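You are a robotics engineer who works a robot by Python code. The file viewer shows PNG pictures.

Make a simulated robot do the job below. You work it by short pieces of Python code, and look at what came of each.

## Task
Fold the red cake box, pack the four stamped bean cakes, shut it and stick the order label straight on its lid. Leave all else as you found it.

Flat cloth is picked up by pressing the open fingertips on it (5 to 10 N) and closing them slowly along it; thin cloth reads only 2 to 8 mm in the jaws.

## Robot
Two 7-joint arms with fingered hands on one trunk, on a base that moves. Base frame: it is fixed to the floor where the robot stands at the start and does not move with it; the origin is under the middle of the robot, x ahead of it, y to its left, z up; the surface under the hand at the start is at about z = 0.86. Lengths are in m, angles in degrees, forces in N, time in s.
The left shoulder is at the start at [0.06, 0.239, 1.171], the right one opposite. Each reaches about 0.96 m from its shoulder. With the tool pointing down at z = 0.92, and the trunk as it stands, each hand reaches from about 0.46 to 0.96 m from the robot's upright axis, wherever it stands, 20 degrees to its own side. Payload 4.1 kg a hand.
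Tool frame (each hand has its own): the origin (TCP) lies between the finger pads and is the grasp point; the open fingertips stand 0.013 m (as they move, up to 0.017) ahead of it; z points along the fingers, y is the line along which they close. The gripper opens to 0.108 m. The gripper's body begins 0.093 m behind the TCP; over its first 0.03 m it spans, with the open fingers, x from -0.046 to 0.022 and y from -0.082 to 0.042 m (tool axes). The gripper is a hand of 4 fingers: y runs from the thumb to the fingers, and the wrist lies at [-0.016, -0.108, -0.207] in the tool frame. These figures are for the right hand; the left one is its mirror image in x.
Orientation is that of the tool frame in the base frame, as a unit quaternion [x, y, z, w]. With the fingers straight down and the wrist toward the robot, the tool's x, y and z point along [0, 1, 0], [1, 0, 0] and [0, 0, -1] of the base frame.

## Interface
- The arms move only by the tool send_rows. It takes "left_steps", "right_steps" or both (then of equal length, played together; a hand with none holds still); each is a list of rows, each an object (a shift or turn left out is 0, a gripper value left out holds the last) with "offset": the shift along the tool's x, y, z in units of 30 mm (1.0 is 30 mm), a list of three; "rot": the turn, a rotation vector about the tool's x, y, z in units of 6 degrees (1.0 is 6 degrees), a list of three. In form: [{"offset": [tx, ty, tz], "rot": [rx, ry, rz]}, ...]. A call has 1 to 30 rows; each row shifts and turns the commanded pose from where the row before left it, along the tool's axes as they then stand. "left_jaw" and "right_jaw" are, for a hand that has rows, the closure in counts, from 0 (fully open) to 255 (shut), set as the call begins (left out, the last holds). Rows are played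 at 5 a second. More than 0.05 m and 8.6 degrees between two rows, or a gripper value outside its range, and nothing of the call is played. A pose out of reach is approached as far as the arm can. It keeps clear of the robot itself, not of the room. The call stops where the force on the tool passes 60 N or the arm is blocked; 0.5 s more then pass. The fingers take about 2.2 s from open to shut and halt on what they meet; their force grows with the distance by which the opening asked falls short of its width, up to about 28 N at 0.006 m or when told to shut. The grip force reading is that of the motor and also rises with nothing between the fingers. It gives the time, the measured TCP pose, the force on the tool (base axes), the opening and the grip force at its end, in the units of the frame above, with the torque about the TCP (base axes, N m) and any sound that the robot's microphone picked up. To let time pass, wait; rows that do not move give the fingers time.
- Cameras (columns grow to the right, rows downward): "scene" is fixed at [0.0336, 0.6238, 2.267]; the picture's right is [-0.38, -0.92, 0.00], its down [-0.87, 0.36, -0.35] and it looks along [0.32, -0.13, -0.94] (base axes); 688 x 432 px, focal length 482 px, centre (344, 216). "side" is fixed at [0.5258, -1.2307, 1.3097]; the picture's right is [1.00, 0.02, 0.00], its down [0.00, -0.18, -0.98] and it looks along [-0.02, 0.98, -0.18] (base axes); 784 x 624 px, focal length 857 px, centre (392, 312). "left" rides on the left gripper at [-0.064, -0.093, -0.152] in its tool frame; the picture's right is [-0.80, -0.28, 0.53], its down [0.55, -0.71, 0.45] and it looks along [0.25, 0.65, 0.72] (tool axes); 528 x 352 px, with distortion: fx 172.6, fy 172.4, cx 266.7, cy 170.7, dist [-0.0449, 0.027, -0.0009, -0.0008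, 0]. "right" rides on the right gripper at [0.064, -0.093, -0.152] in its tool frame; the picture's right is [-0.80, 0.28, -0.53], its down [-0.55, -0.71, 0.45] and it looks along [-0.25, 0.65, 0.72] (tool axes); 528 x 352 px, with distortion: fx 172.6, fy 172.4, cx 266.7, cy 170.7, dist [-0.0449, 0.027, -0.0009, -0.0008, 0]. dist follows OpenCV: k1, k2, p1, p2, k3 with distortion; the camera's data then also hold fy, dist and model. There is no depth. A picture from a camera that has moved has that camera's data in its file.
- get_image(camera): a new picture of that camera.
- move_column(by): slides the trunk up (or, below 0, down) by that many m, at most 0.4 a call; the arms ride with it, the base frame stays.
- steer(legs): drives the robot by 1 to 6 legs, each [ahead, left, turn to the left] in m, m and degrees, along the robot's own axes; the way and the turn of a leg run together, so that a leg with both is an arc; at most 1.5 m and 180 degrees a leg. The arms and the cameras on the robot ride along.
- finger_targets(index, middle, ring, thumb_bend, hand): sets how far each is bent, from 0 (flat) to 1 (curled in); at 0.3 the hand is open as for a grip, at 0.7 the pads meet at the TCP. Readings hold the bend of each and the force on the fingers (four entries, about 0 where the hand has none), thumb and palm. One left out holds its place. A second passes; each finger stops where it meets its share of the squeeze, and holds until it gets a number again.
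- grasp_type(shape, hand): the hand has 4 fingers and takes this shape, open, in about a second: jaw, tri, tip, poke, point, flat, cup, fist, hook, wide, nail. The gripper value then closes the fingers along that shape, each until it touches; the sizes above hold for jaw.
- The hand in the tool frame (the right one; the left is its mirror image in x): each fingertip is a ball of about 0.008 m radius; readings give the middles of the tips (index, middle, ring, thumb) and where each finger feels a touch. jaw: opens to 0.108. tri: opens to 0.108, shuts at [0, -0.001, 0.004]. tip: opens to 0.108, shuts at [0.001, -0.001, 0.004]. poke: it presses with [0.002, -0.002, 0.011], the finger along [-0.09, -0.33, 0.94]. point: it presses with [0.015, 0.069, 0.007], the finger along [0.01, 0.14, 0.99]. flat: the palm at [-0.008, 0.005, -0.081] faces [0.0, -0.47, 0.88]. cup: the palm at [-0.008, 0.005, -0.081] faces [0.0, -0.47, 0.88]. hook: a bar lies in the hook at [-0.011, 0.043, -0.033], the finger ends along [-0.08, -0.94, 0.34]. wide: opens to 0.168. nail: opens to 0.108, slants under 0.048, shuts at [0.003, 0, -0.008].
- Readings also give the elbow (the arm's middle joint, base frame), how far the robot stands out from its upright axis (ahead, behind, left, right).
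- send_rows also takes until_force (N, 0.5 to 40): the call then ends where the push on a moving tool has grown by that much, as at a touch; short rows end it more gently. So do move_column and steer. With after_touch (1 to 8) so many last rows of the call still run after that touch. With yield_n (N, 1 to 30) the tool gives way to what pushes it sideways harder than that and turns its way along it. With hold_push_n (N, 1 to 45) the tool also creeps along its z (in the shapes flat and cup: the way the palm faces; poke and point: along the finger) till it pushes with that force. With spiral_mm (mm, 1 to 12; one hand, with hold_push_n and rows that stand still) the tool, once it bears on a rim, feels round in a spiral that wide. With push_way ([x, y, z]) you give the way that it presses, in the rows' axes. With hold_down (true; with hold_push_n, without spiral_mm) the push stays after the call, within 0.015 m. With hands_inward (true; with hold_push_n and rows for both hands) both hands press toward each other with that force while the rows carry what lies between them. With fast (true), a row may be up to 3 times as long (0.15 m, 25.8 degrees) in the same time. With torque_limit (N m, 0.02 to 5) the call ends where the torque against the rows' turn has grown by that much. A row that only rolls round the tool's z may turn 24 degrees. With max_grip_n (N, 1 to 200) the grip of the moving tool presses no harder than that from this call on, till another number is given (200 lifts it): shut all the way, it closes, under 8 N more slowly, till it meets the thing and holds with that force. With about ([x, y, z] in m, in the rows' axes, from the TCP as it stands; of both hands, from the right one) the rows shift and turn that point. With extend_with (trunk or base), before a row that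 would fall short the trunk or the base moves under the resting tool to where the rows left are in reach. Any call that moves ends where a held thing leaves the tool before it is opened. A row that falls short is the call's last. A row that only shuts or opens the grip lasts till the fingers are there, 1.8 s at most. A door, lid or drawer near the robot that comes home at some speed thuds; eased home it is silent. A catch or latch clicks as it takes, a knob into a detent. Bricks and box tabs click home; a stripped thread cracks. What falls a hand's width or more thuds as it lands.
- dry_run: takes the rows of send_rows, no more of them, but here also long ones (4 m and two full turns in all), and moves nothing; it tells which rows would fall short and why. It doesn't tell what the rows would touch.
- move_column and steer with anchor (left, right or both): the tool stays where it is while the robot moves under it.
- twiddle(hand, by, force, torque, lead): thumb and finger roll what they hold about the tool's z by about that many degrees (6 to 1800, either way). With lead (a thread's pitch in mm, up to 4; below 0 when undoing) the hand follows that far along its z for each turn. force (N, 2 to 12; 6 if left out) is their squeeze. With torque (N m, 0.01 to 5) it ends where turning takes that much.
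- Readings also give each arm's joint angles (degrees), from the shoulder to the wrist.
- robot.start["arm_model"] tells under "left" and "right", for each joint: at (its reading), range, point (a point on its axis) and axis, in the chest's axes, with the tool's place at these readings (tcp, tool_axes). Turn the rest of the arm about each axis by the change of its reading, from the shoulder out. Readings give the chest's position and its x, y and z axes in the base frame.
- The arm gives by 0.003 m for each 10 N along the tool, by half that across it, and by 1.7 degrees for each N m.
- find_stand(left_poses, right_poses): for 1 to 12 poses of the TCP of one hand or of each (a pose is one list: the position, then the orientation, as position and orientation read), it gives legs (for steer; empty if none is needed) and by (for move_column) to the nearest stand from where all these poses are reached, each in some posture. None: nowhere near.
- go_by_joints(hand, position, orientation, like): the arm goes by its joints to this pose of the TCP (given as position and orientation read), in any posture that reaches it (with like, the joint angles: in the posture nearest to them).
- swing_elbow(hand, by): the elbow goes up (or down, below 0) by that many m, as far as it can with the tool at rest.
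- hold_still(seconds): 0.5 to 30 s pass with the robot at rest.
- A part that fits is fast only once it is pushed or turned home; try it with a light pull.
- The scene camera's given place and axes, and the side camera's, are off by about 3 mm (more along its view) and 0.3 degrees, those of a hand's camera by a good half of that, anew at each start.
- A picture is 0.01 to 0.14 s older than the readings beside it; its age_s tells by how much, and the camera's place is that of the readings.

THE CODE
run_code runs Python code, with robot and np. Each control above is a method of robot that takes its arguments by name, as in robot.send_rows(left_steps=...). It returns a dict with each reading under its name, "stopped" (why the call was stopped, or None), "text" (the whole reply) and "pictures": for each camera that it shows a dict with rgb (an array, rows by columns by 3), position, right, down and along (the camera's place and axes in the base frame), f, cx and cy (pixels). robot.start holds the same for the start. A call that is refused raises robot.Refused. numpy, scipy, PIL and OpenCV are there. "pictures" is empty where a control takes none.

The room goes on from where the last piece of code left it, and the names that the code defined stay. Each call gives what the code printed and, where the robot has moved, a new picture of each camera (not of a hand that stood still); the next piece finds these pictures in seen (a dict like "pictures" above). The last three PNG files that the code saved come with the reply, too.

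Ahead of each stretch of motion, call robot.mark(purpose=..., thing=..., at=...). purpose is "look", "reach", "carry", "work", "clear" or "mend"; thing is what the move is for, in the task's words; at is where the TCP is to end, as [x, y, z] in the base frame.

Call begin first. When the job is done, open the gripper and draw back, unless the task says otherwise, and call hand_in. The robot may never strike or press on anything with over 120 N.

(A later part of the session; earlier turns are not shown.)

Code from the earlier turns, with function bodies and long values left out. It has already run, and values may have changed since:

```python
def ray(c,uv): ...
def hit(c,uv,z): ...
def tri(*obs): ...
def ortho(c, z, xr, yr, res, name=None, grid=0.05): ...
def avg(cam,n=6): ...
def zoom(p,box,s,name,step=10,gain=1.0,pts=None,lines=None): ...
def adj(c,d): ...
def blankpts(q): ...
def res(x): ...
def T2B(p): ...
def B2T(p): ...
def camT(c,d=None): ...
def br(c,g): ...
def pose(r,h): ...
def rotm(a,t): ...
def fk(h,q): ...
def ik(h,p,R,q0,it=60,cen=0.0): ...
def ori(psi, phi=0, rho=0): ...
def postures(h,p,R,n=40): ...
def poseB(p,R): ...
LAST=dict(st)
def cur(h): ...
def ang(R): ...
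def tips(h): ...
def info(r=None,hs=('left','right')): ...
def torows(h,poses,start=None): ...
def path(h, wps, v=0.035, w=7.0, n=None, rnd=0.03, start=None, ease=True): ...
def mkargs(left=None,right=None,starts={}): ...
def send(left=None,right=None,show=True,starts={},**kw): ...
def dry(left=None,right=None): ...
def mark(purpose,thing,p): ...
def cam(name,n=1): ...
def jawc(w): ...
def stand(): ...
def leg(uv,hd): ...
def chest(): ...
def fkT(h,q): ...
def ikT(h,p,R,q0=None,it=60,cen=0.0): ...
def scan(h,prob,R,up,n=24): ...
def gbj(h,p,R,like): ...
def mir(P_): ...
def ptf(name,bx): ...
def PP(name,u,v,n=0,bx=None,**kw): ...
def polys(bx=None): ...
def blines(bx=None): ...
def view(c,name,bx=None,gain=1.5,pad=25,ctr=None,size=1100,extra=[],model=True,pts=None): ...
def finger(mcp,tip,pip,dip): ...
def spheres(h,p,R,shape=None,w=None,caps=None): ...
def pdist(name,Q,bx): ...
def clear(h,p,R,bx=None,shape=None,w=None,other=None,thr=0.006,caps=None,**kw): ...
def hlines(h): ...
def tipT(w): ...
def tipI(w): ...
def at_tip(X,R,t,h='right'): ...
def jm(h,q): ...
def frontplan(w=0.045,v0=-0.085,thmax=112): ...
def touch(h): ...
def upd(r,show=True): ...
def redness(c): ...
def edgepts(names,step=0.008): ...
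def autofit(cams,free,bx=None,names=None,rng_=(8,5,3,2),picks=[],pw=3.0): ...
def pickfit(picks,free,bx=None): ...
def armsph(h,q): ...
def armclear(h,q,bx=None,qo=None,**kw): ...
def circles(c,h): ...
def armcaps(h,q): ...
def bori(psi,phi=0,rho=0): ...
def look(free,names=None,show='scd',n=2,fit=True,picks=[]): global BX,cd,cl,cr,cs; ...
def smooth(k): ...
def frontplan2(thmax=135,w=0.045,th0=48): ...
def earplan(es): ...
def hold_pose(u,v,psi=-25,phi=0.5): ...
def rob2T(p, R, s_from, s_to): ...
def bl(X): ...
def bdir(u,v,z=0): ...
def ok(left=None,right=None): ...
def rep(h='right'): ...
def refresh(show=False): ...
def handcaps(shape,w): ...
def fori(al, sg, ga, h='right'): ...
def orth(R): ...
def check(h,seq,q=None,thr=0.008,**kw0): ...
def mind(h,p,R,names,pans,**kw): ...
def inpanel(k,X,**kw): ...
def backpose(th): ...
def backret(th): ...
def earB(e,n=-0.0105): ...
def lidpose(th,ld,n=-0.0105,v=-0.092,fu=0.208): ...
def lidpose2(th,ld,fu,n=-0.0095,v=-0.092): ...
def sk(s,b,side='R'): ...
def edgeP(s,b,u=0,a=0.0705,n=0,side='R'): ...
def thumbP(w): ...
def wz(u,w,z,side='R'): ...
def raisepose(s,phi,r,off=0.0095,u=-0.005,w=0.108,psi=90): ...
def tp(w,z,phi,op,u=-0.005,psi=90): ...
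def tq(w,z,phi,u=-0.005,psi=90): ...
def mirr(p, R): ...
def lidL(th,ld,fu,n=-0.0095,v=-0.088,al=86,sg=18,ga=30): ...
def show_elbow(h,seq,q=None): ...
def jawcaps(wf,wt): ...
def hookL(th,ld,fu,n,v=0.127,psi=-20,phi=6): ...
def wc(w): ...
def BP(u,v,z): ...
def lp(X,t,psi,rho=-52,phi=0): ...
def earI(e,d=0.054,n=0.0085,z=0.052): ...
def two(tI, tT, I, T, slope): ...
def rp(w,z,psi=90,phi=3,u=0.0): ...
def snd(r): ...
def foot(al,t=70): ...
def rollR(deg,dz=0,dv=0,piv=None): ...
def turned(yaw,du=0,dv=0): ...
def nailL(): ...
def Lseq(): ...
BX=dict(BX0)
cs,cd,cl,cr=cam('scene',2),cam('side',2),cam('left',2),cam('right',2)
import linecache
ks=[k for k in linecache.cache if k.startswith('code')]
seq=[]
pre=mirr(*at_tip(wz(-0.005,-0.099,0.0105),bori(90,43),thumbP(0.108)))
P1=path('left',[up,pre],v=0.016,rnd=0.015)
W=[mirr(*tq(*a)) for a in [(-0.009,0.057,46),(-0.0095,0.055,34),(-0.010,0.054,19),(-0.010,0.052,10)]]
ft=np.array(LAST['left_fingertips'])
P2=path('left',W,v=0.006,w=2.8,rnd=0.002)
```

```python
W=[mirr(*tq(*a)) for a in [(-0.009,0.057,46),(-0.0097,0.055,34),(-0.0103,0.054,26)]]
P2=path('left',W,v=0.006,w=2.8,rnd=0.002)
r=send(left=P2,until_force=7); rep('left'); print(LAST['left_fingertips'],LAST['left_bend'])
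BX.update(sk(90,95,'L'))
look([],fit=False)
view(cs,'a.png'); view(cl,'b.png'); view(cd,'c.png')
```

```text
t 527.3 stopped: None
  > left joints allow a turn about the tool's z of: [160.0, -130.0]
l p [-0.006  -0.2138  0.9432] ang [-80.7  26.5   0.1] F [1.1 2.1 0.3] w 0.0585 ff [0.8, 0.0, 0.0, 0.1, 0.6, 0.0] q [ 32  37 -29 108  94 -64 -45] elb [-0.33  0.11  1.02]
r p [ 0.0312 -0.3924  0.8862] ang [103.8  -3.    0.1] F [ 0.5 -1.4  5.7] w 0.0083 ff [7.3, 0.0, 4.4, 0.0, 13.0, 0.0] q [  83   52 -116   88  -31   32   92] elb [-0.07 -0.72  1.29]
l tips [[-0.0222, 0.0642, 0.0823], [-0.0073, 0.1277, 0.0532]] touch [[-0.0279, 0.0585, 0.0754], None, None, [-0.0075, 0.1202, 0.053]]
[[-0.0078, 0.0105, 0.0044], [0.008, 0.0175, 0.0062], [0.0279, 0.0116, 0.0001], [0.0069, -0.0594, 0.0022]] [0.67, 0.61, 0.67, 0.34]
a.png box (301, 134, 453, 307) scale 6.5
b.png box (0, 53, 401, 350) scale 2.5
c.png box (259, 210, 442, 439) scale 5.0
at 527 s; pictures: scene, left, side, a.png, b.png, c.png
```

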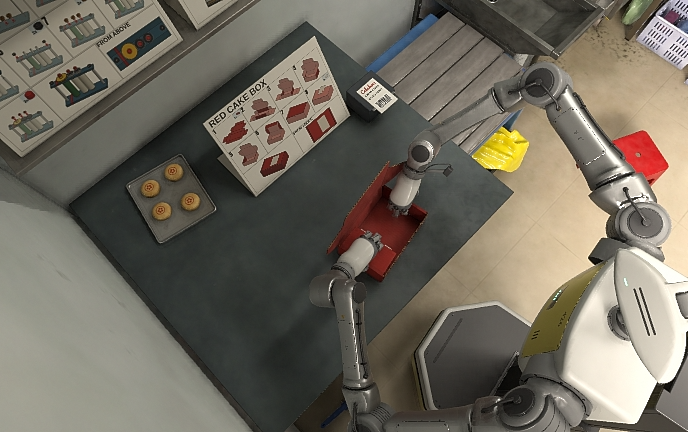

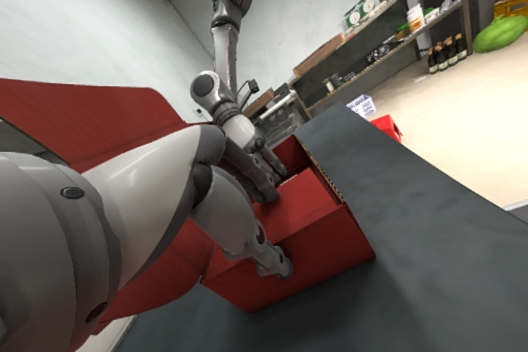

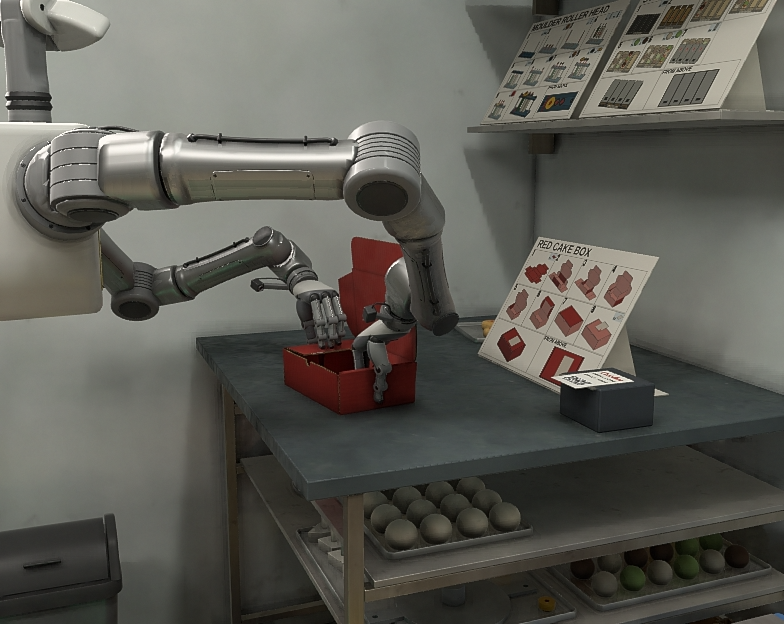

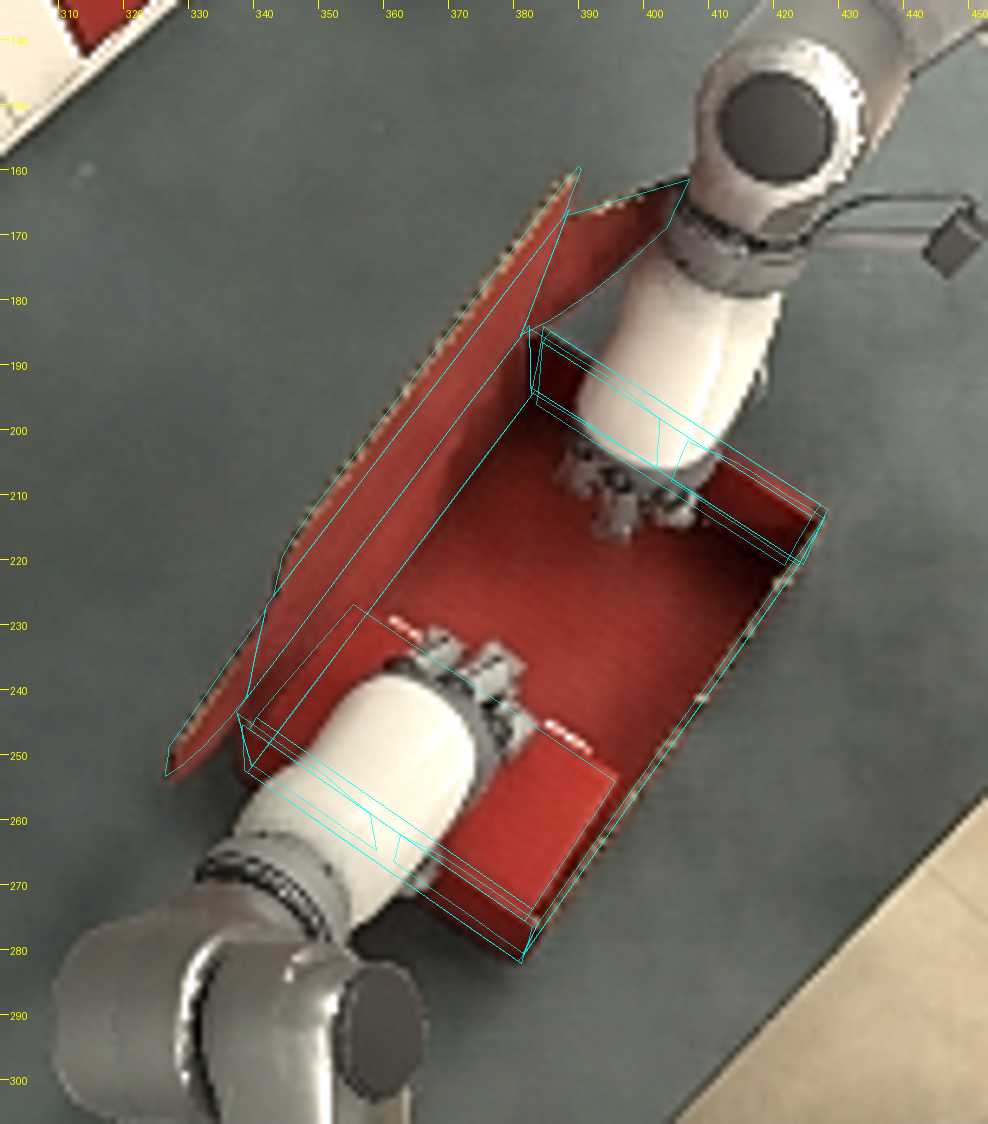

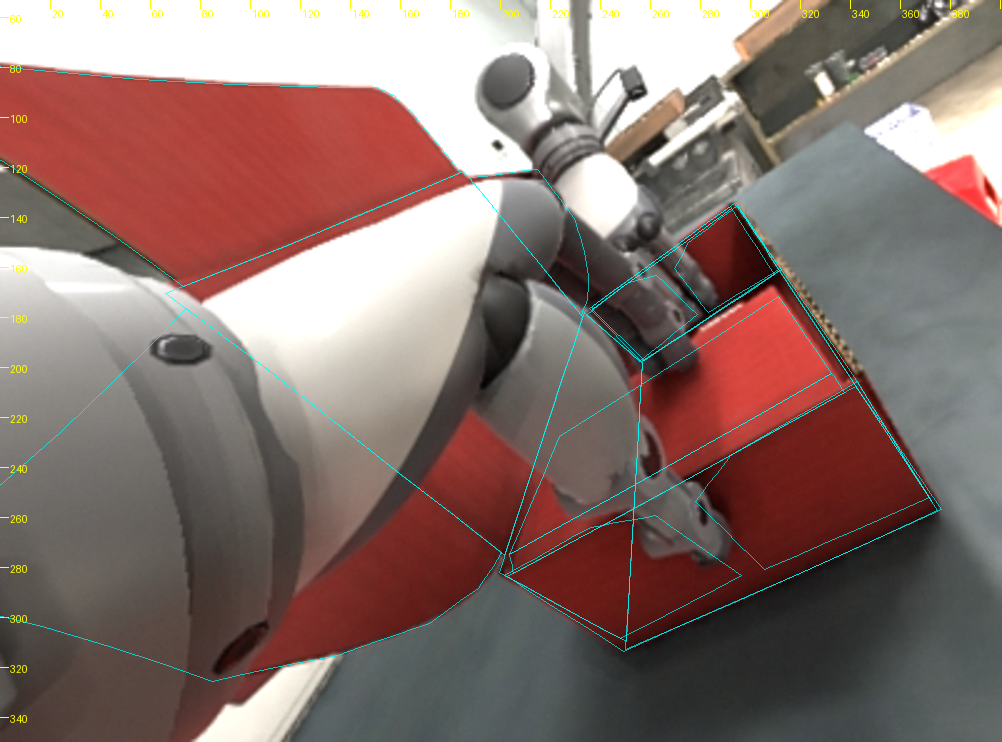

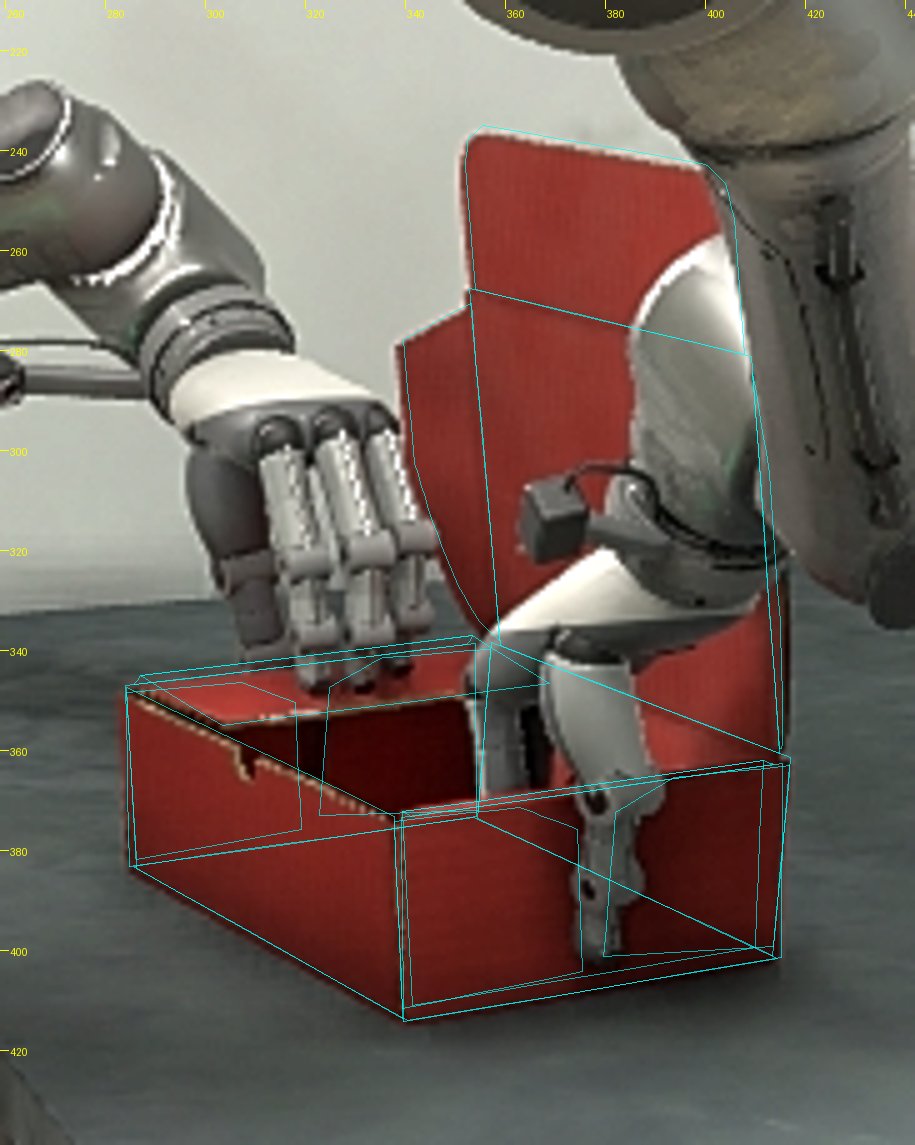

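```python
FML=np.array([-0.010,0.011,0.0022])
def lq(w,z,phi,u=-0.004,psi=90):
    Rr=bori(psi,phi); return mirr(wz(u,w,z)-Rr@FML,Rr)
p,R=cur('left'); print(bl(p+R@(FML*[-1,1,1])))
W=[lq(0.0555,0.072,18),lq(0.0545,0.061,11)]
ft=np.array(LAST['left_fingertips'])
for p,R in W: print(bl(p+ft@R.T).round(4).tolist())
P2=path('left',W,v=0.005,w=2.8,rnd=0.002)
r=send(left=P2,max_grip_n=14,until_force=8); rep('left'); print(LAST['left_fingertips'],LAST['left_bend'])
if r['stopped'] is None:
    r=upd(robot.finger_targets(hand='left',thumb_bend=0.80)); rep('left'); print(LAST['left_fingertips'],LAST['left_bend'])
    W=[lq(0.0505,0.050,7),lq(0.0445,0.041,4),lq(0.0384,0.0350,2)]
    r=send(left=path('left',W,v=0.0035,w=2.0,rnd=0.002),until_force=10); rep('left'); print(LAST['left_fingertips'],LAST['left_bend'])
BX.update(sL=90,tL=80,iL=70)
look([],fit=False)
view(cs,'a.png'); view(cr,'b.png'); view(cd,'c.png')
```

```text
[-0.0044  0.0647  0.0846]
[[-0.0218, 0.0633, 0.0698], [-0.006, 0.0561, 0.0702], [0.0139, 0.0636, 0.0742], [-0.0071, 0.1305, 0.0502]]
[[-0.0218, 0.0646, 0.0587], [-0.006, 0.0574, 0.0583], [0.0139, 0.0643, 0.0632], [-0.0071, 0.1336, 0.0476]]
t 528.9 stopped: stopped in row 6 (left hand): the held thing left the tool; the commanded pose is now the measured one
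  > left joints allow a turn about the tool's z of: [160.0, -130.0]
  > stopped in row 6 (left hand): the held thing left the tool; the commanded pose is now the measured one
l p [-0.0047 -0.2167  0.9312] ang [-80.9  15.8  -0.4] F [0.2 0.6 2. ] w 0.0573 ff [1.7, 0.0, 0.0, 0.0, 0.1, 0.1] q [ 36  38 -35 110  86 -67 -36] elb [-0.31  0.12  1.04]
r p [ 0.031  -0.3923  0.8866] ang [103.8  -3.    0.1] F [ 0.1 -1.4  0.6] w 0.0084 ff [7.1, 0.0, 4.2, 0.0, 12.1, 0.0] q [  84   52 -116   88  -31   32   92] elb [-0.08 -0.72  1.29]
l tips [[-0.0215, 0.0612, 0.0683], [-0.006, 0.1286, 0.0515]] touch [[-0.0255, 0.0585, 0.0609], None, None, None]
[[-0.0078, 0.0105, 0.0044], [0.008, 0.0175, 0.0062], [0.0279, 0.0116, 0.0001], [0.0074, -0.0589, 0.0021]] [0.67, 0.61, 0.67, 0.34]
a.png box (301, 134, 453, 307) scale 6.5
b.png box (169, 0, 528, 352) scale 3.0
c.png box (259, 210, 442, 439) scale 5.0
at 529 s; pictures: scene, left, side, a.png, b.png, c.png
```

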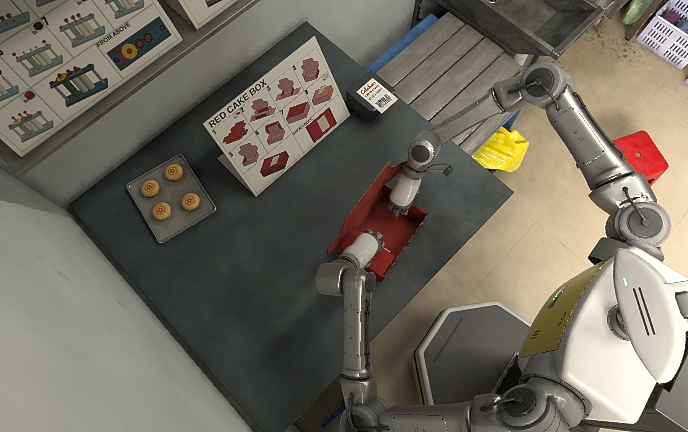

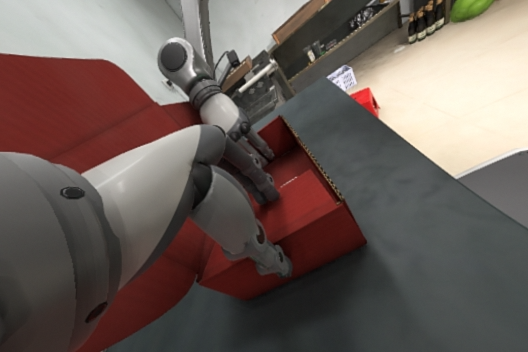

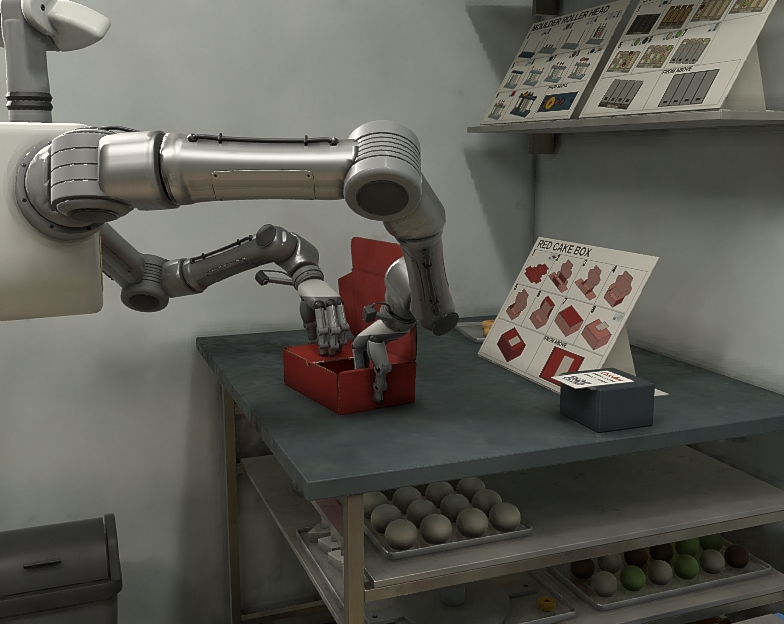

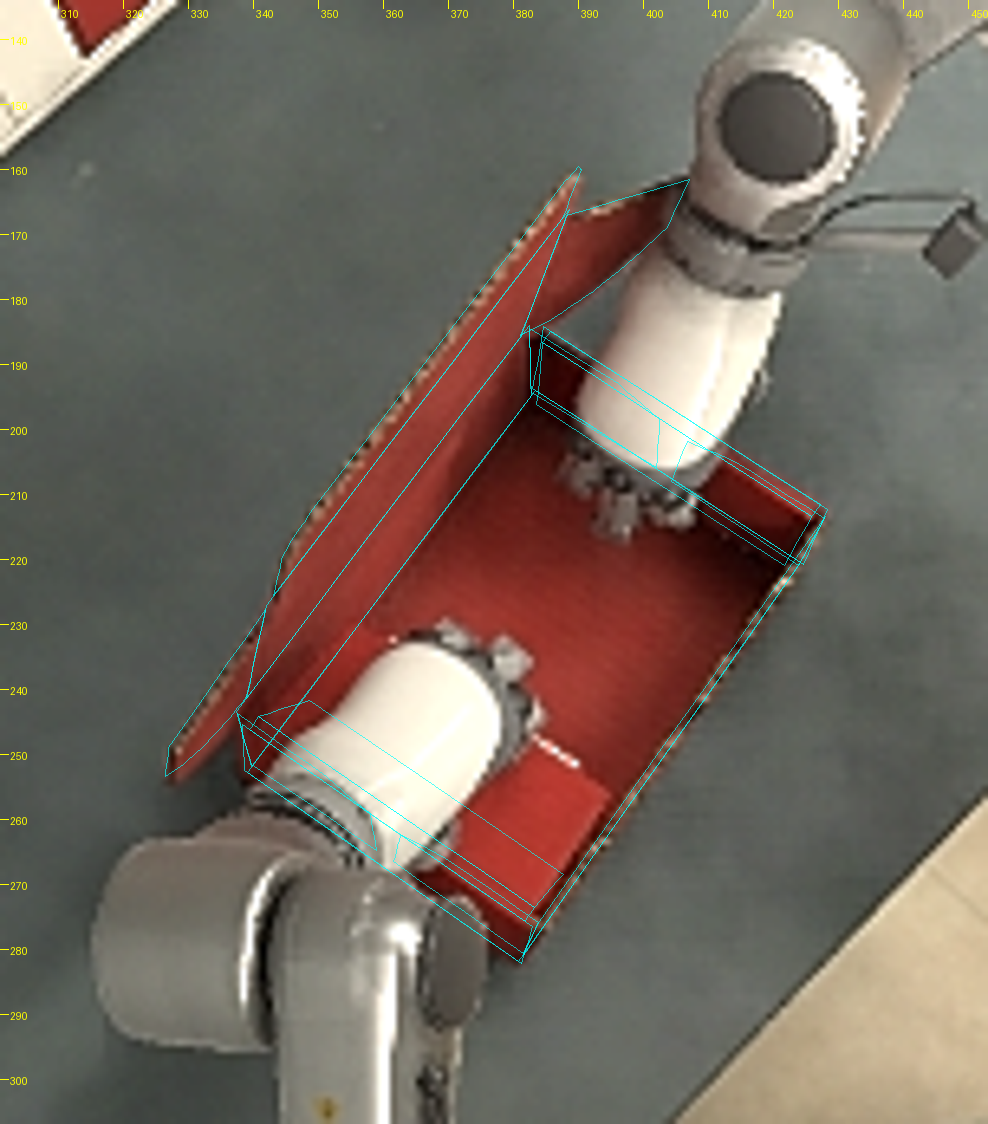

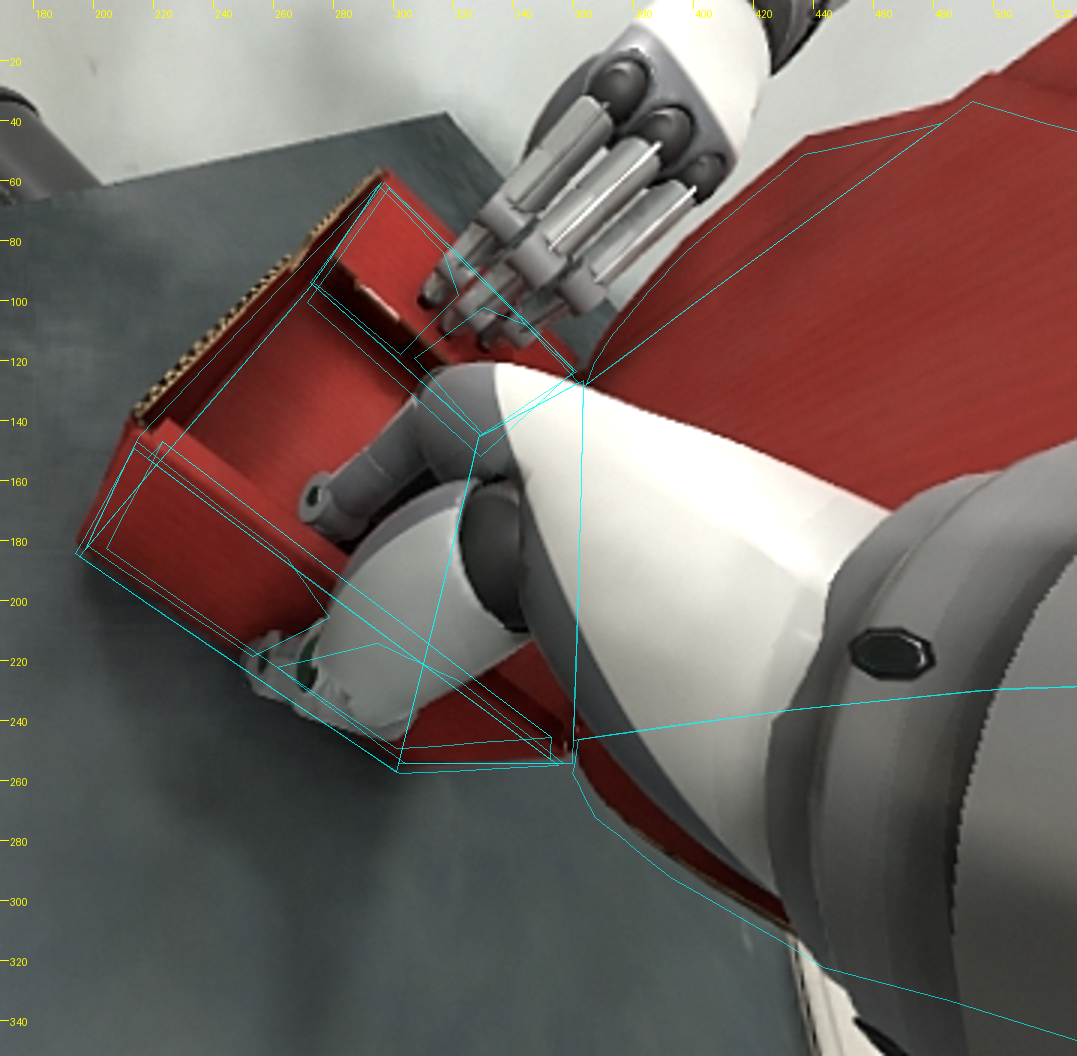

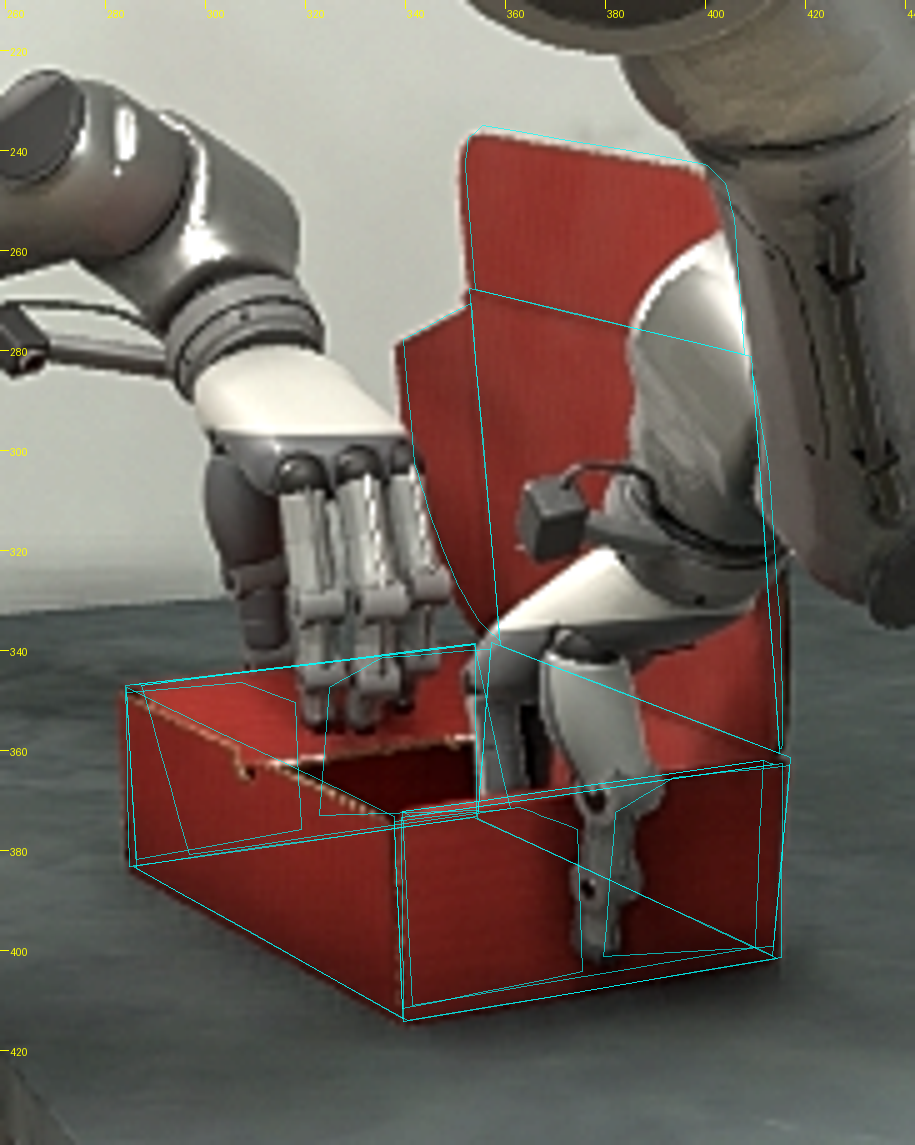

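```python
r=upd(robot.finger_targets(hand='left',thumb_bend=0.80),False); rep('left'); print(LAST['left_fingertips'],LAST['left_bend'],LAST['left_finger forces'])
W=[lq(0.0545,0.061,11),lq(0.0505,0.050,7),lq(0.0445,0.041,4),lq(0.0384,0.0350,2)]
pr,Rr=cur('right'); PR=[(pr+[0,0,-0.001*k],Rr) for k in (1,2,2.5)]
P2=path('left',W,v=0.0035,w=2.0,rnd=0.002); print(len(P2))
r=send(left=P2,right=PR); rep('left'); print(LAST['left_fingertips'],LAST['left_bend']); snd(r)
look([],fit=False)
view(cs,'a.png'); view(cr,'b.png'); view(cd,'c.png')
```

```text
l tips [[-0.0224, 0.0646, 0.0685], [-0.0082, 0.1239, 0.0529]] touch [None, [-0.0055, 0.0664, 0.0598], None, [-0.0082, 0.1179, 0.0524]]
[[-0.0085, 0.0117, 0.0038], [0.0095, 0.0094, 0.0037], [0.0279, 0.0116, 0.0001], [0.0056, -0.0496, 0.003]] [0.67, 0.68, 0.67, 0.41] [0.0, 2.8, 0.0, 0.0, 10.3, 0.0]
12
t 533.0 stopped: None
  > left joints allow a turn about the tool's z of: [170.0, -130.0]
  > right joints allow a turn about the tool's z of: [170.0, -360.0]
l p [-0.0088 -0.1992  0.9009] ang [-80.3   2.5   0.1] F [1.8 7.  4.3] w 0.0325 ff [2.2, 0.3, 0.0, 0.0, 8.2, 0.0] q [ 40  38 -42 109  76 -72 -30] elb [-0.29  0.12  1.05]
r p [ 0.033  -0.3931  0.8859] ang [103.8  -3.2   0.1] F [-0.1 -6.6  6.7] w 0.0083 ff [5.1, 0.0, 3.2, 0.0, 15.0, 0.0] q [  83   52 -116   88  -31   32   92] elb [-0.08 -0.72  1.29]
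l tips [[-0.0225, 0.0775, 0.0361], [-0.0122, 0.1238, 0.034]] touch [[-0.0221, 0.0831, 0.0324], [-0.0044, 0.0821, 0.032], None, [-0.0118, 0.1177, 0.0343]]
[[-0.0078, 0.0128, 0.0038], [0.0091, 0.0146, 0.0051], [0.0279, 0.0116, 0.0001], [0.0027, -0.0335, 0.0038]] [0.66, 0.65, 0.67, 0.54]
[] None None
a.png box (301, 134, 453, 307) scale 6.5
b.png box (170, 0, 528, 352) scale 3.0
c.png box (259, 210, 442, 439) scale 5.0
at 533 s; pictures: scene, left, side, a.png, b.png, c.png
```

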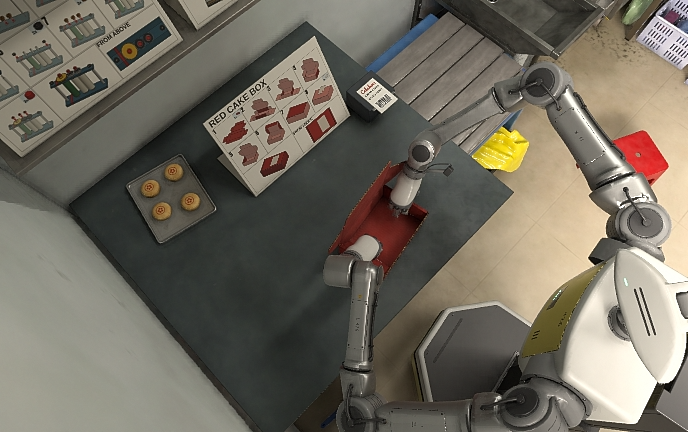

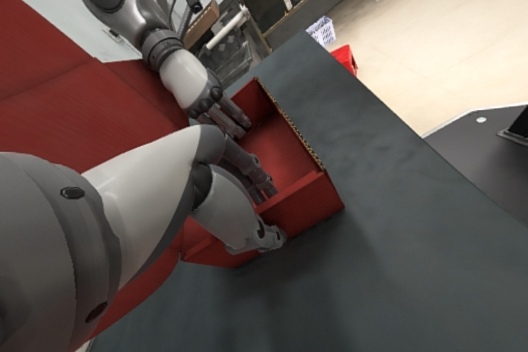

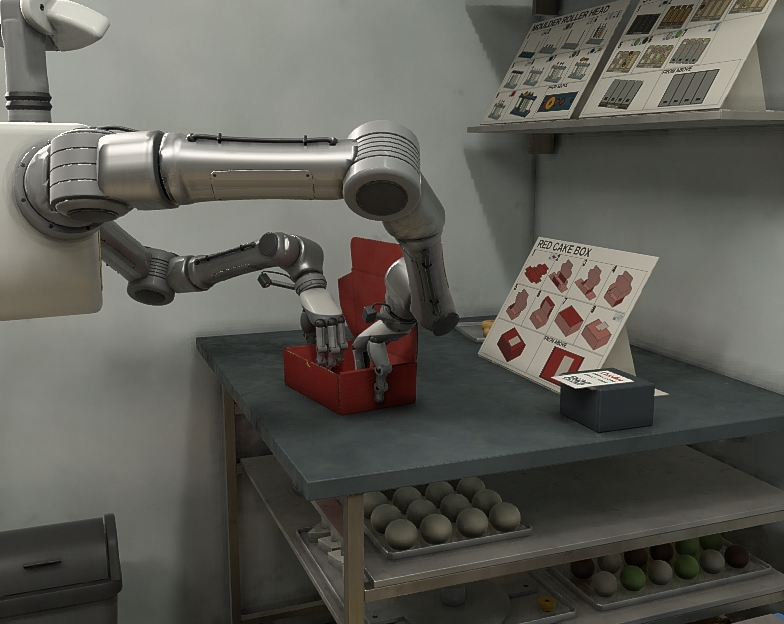

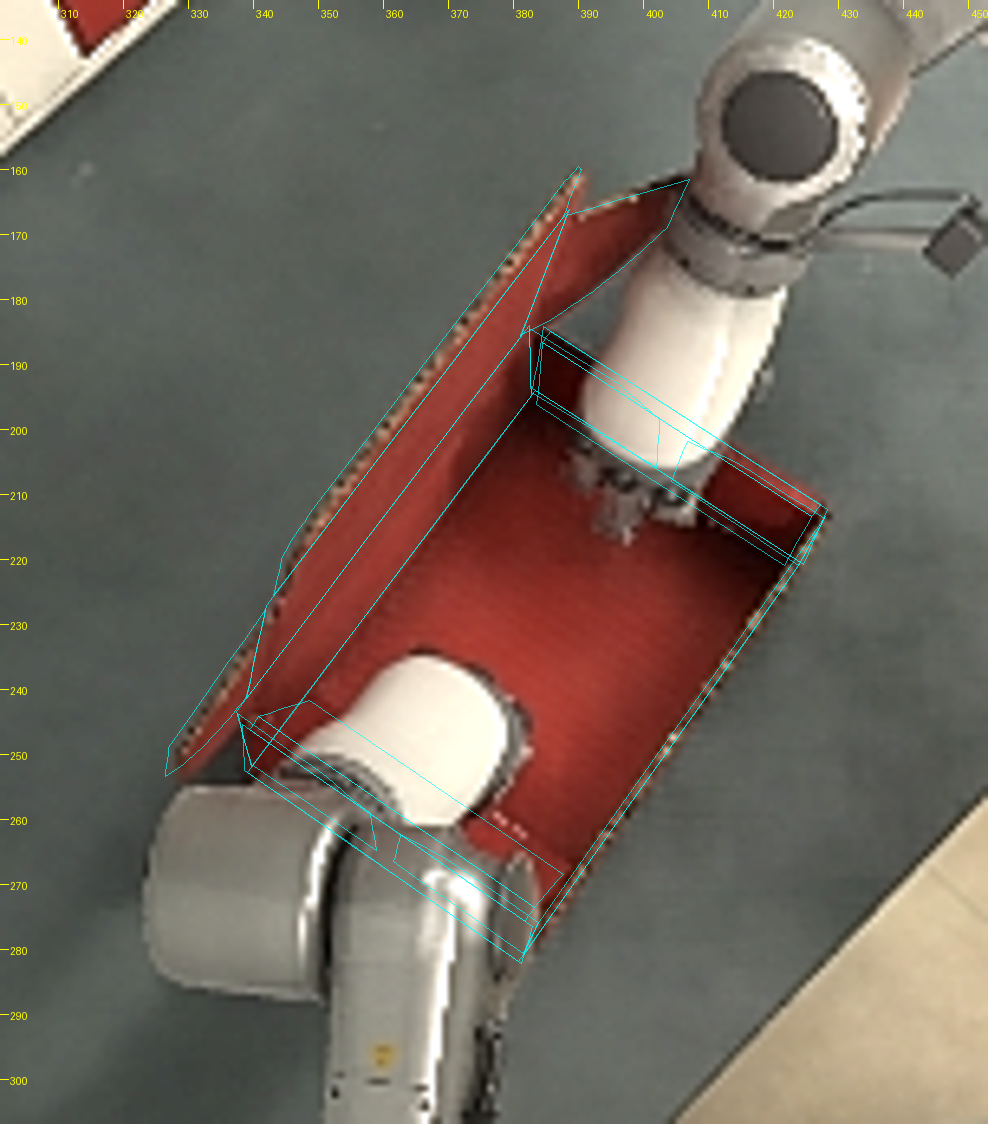

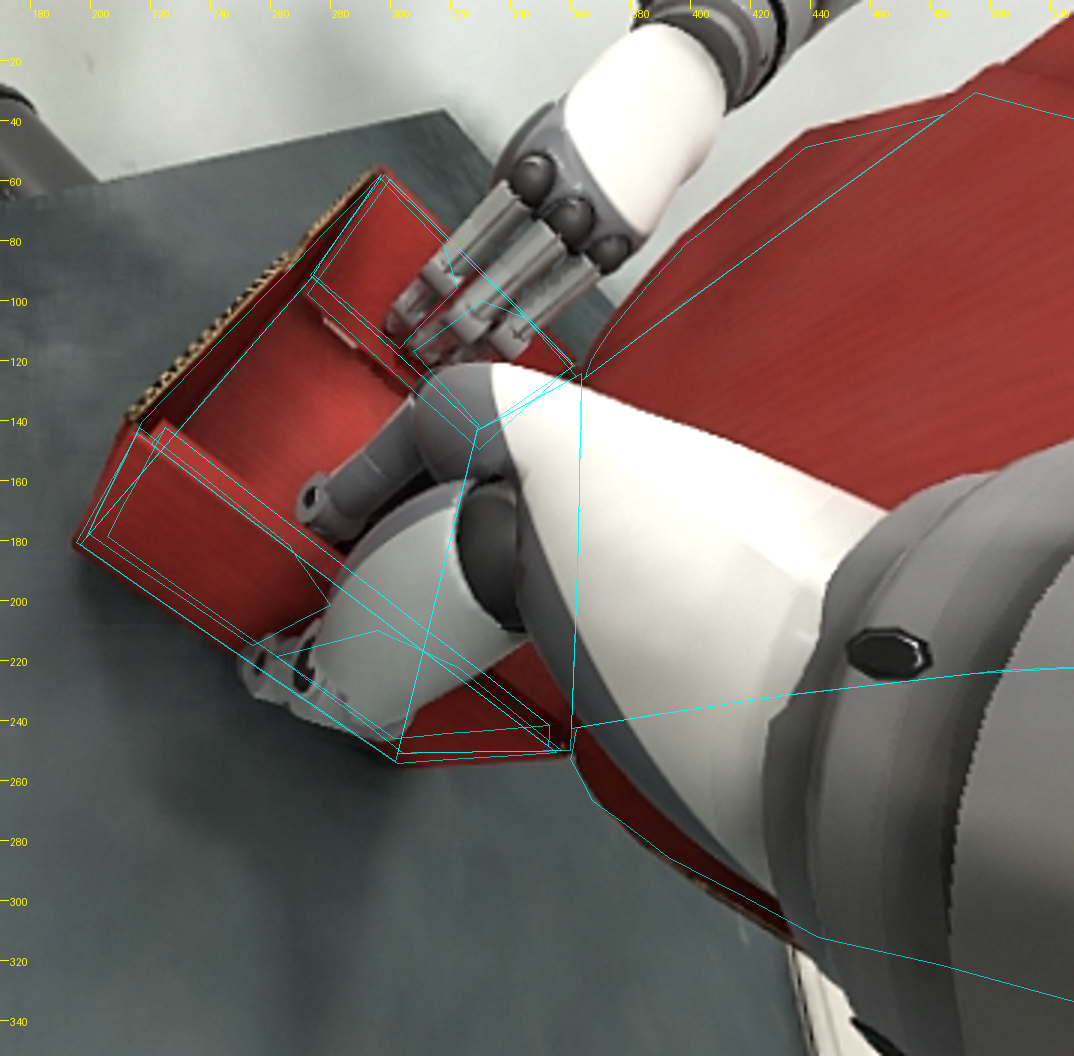

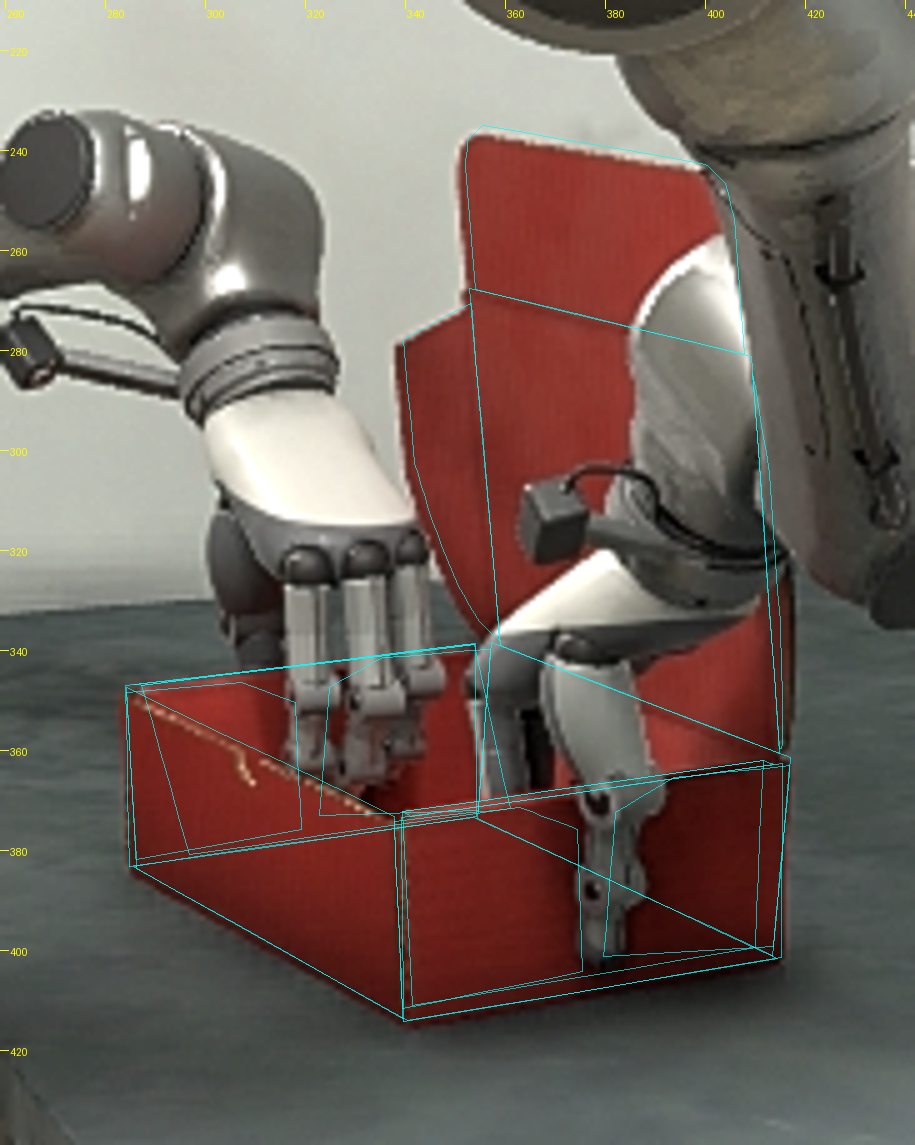

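```python
W=[lq(0.0310,0.0300,-2),lq(0.0235,0.0295,1),lq(0.0165,0.0305,5)]
P2=path('left',W,v=0.003,w=1.6,rnd=0.002); print(len(P2))
r=send(left=P2,max_grip_n=25); rep('left'); print(LAST['left_fingertips'],LAST['left_bend']); snd(r)
BX.update(sL=90,tL=85,iL=92)
look([],fit=False)
zoom(cr,(250,40,390,180),7,'b.png',gain=2.2); zoom(cl,(170,140,370,290),5,'a.png',gain=2.2); view(cd,'c.png',model=False)
```

```text
10
t 535.4 stopped: None
  > left joints allow a turn about the tool's z of: [170.0, -130.0]
l p [-0.0107 -0.1818  0.8929] ang [-81.    4.9  -0.2] F [ 1.6 -5.8  3.7] w 0.0216 ff [5.5, 4.0, 6.0, 0.0, 9.8, 0.1] q [ 38  40 -40 108  80 -70 -35] elb [-0.31  0.13  1.05]
r p [ 0.033  -0.3921  0.885 ] ang [104.   -2.8   0.2] F [-0.6  2.6  4.8] w 0.0084 ff [8.1, 0.1, 5.5, 0.0, 11.3, 0.0] q [  83   52 -116   88  -31   32   92] elb [-0.07 -0.72  1.29]
l tips [[-0.0237, 0.0922, 0.0273], [-0.0131, 0.1272, 0.0278]] touch [[-0.0237, 0.0975, 0.0266], [-0.0038, 0.0977, 0.0255], [0.0141, 0.0986, 0.0291], [-0.013, 0.1205, 0.0278]]
[[-0.0099, 0.0154, 0.0054], [0.0099, 0.0163, 0.0065], [0.0278, 0.0146, 0.0011], [0.0005, -0.0195, 0.0018]] [0.63, 0.63, 0.65, 0.59]
[] None None
c.png box (259, 210, 442, 439) scale 5.0
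at 535 s; pictures: scene, left, side, b.png, a.png, c.png
```

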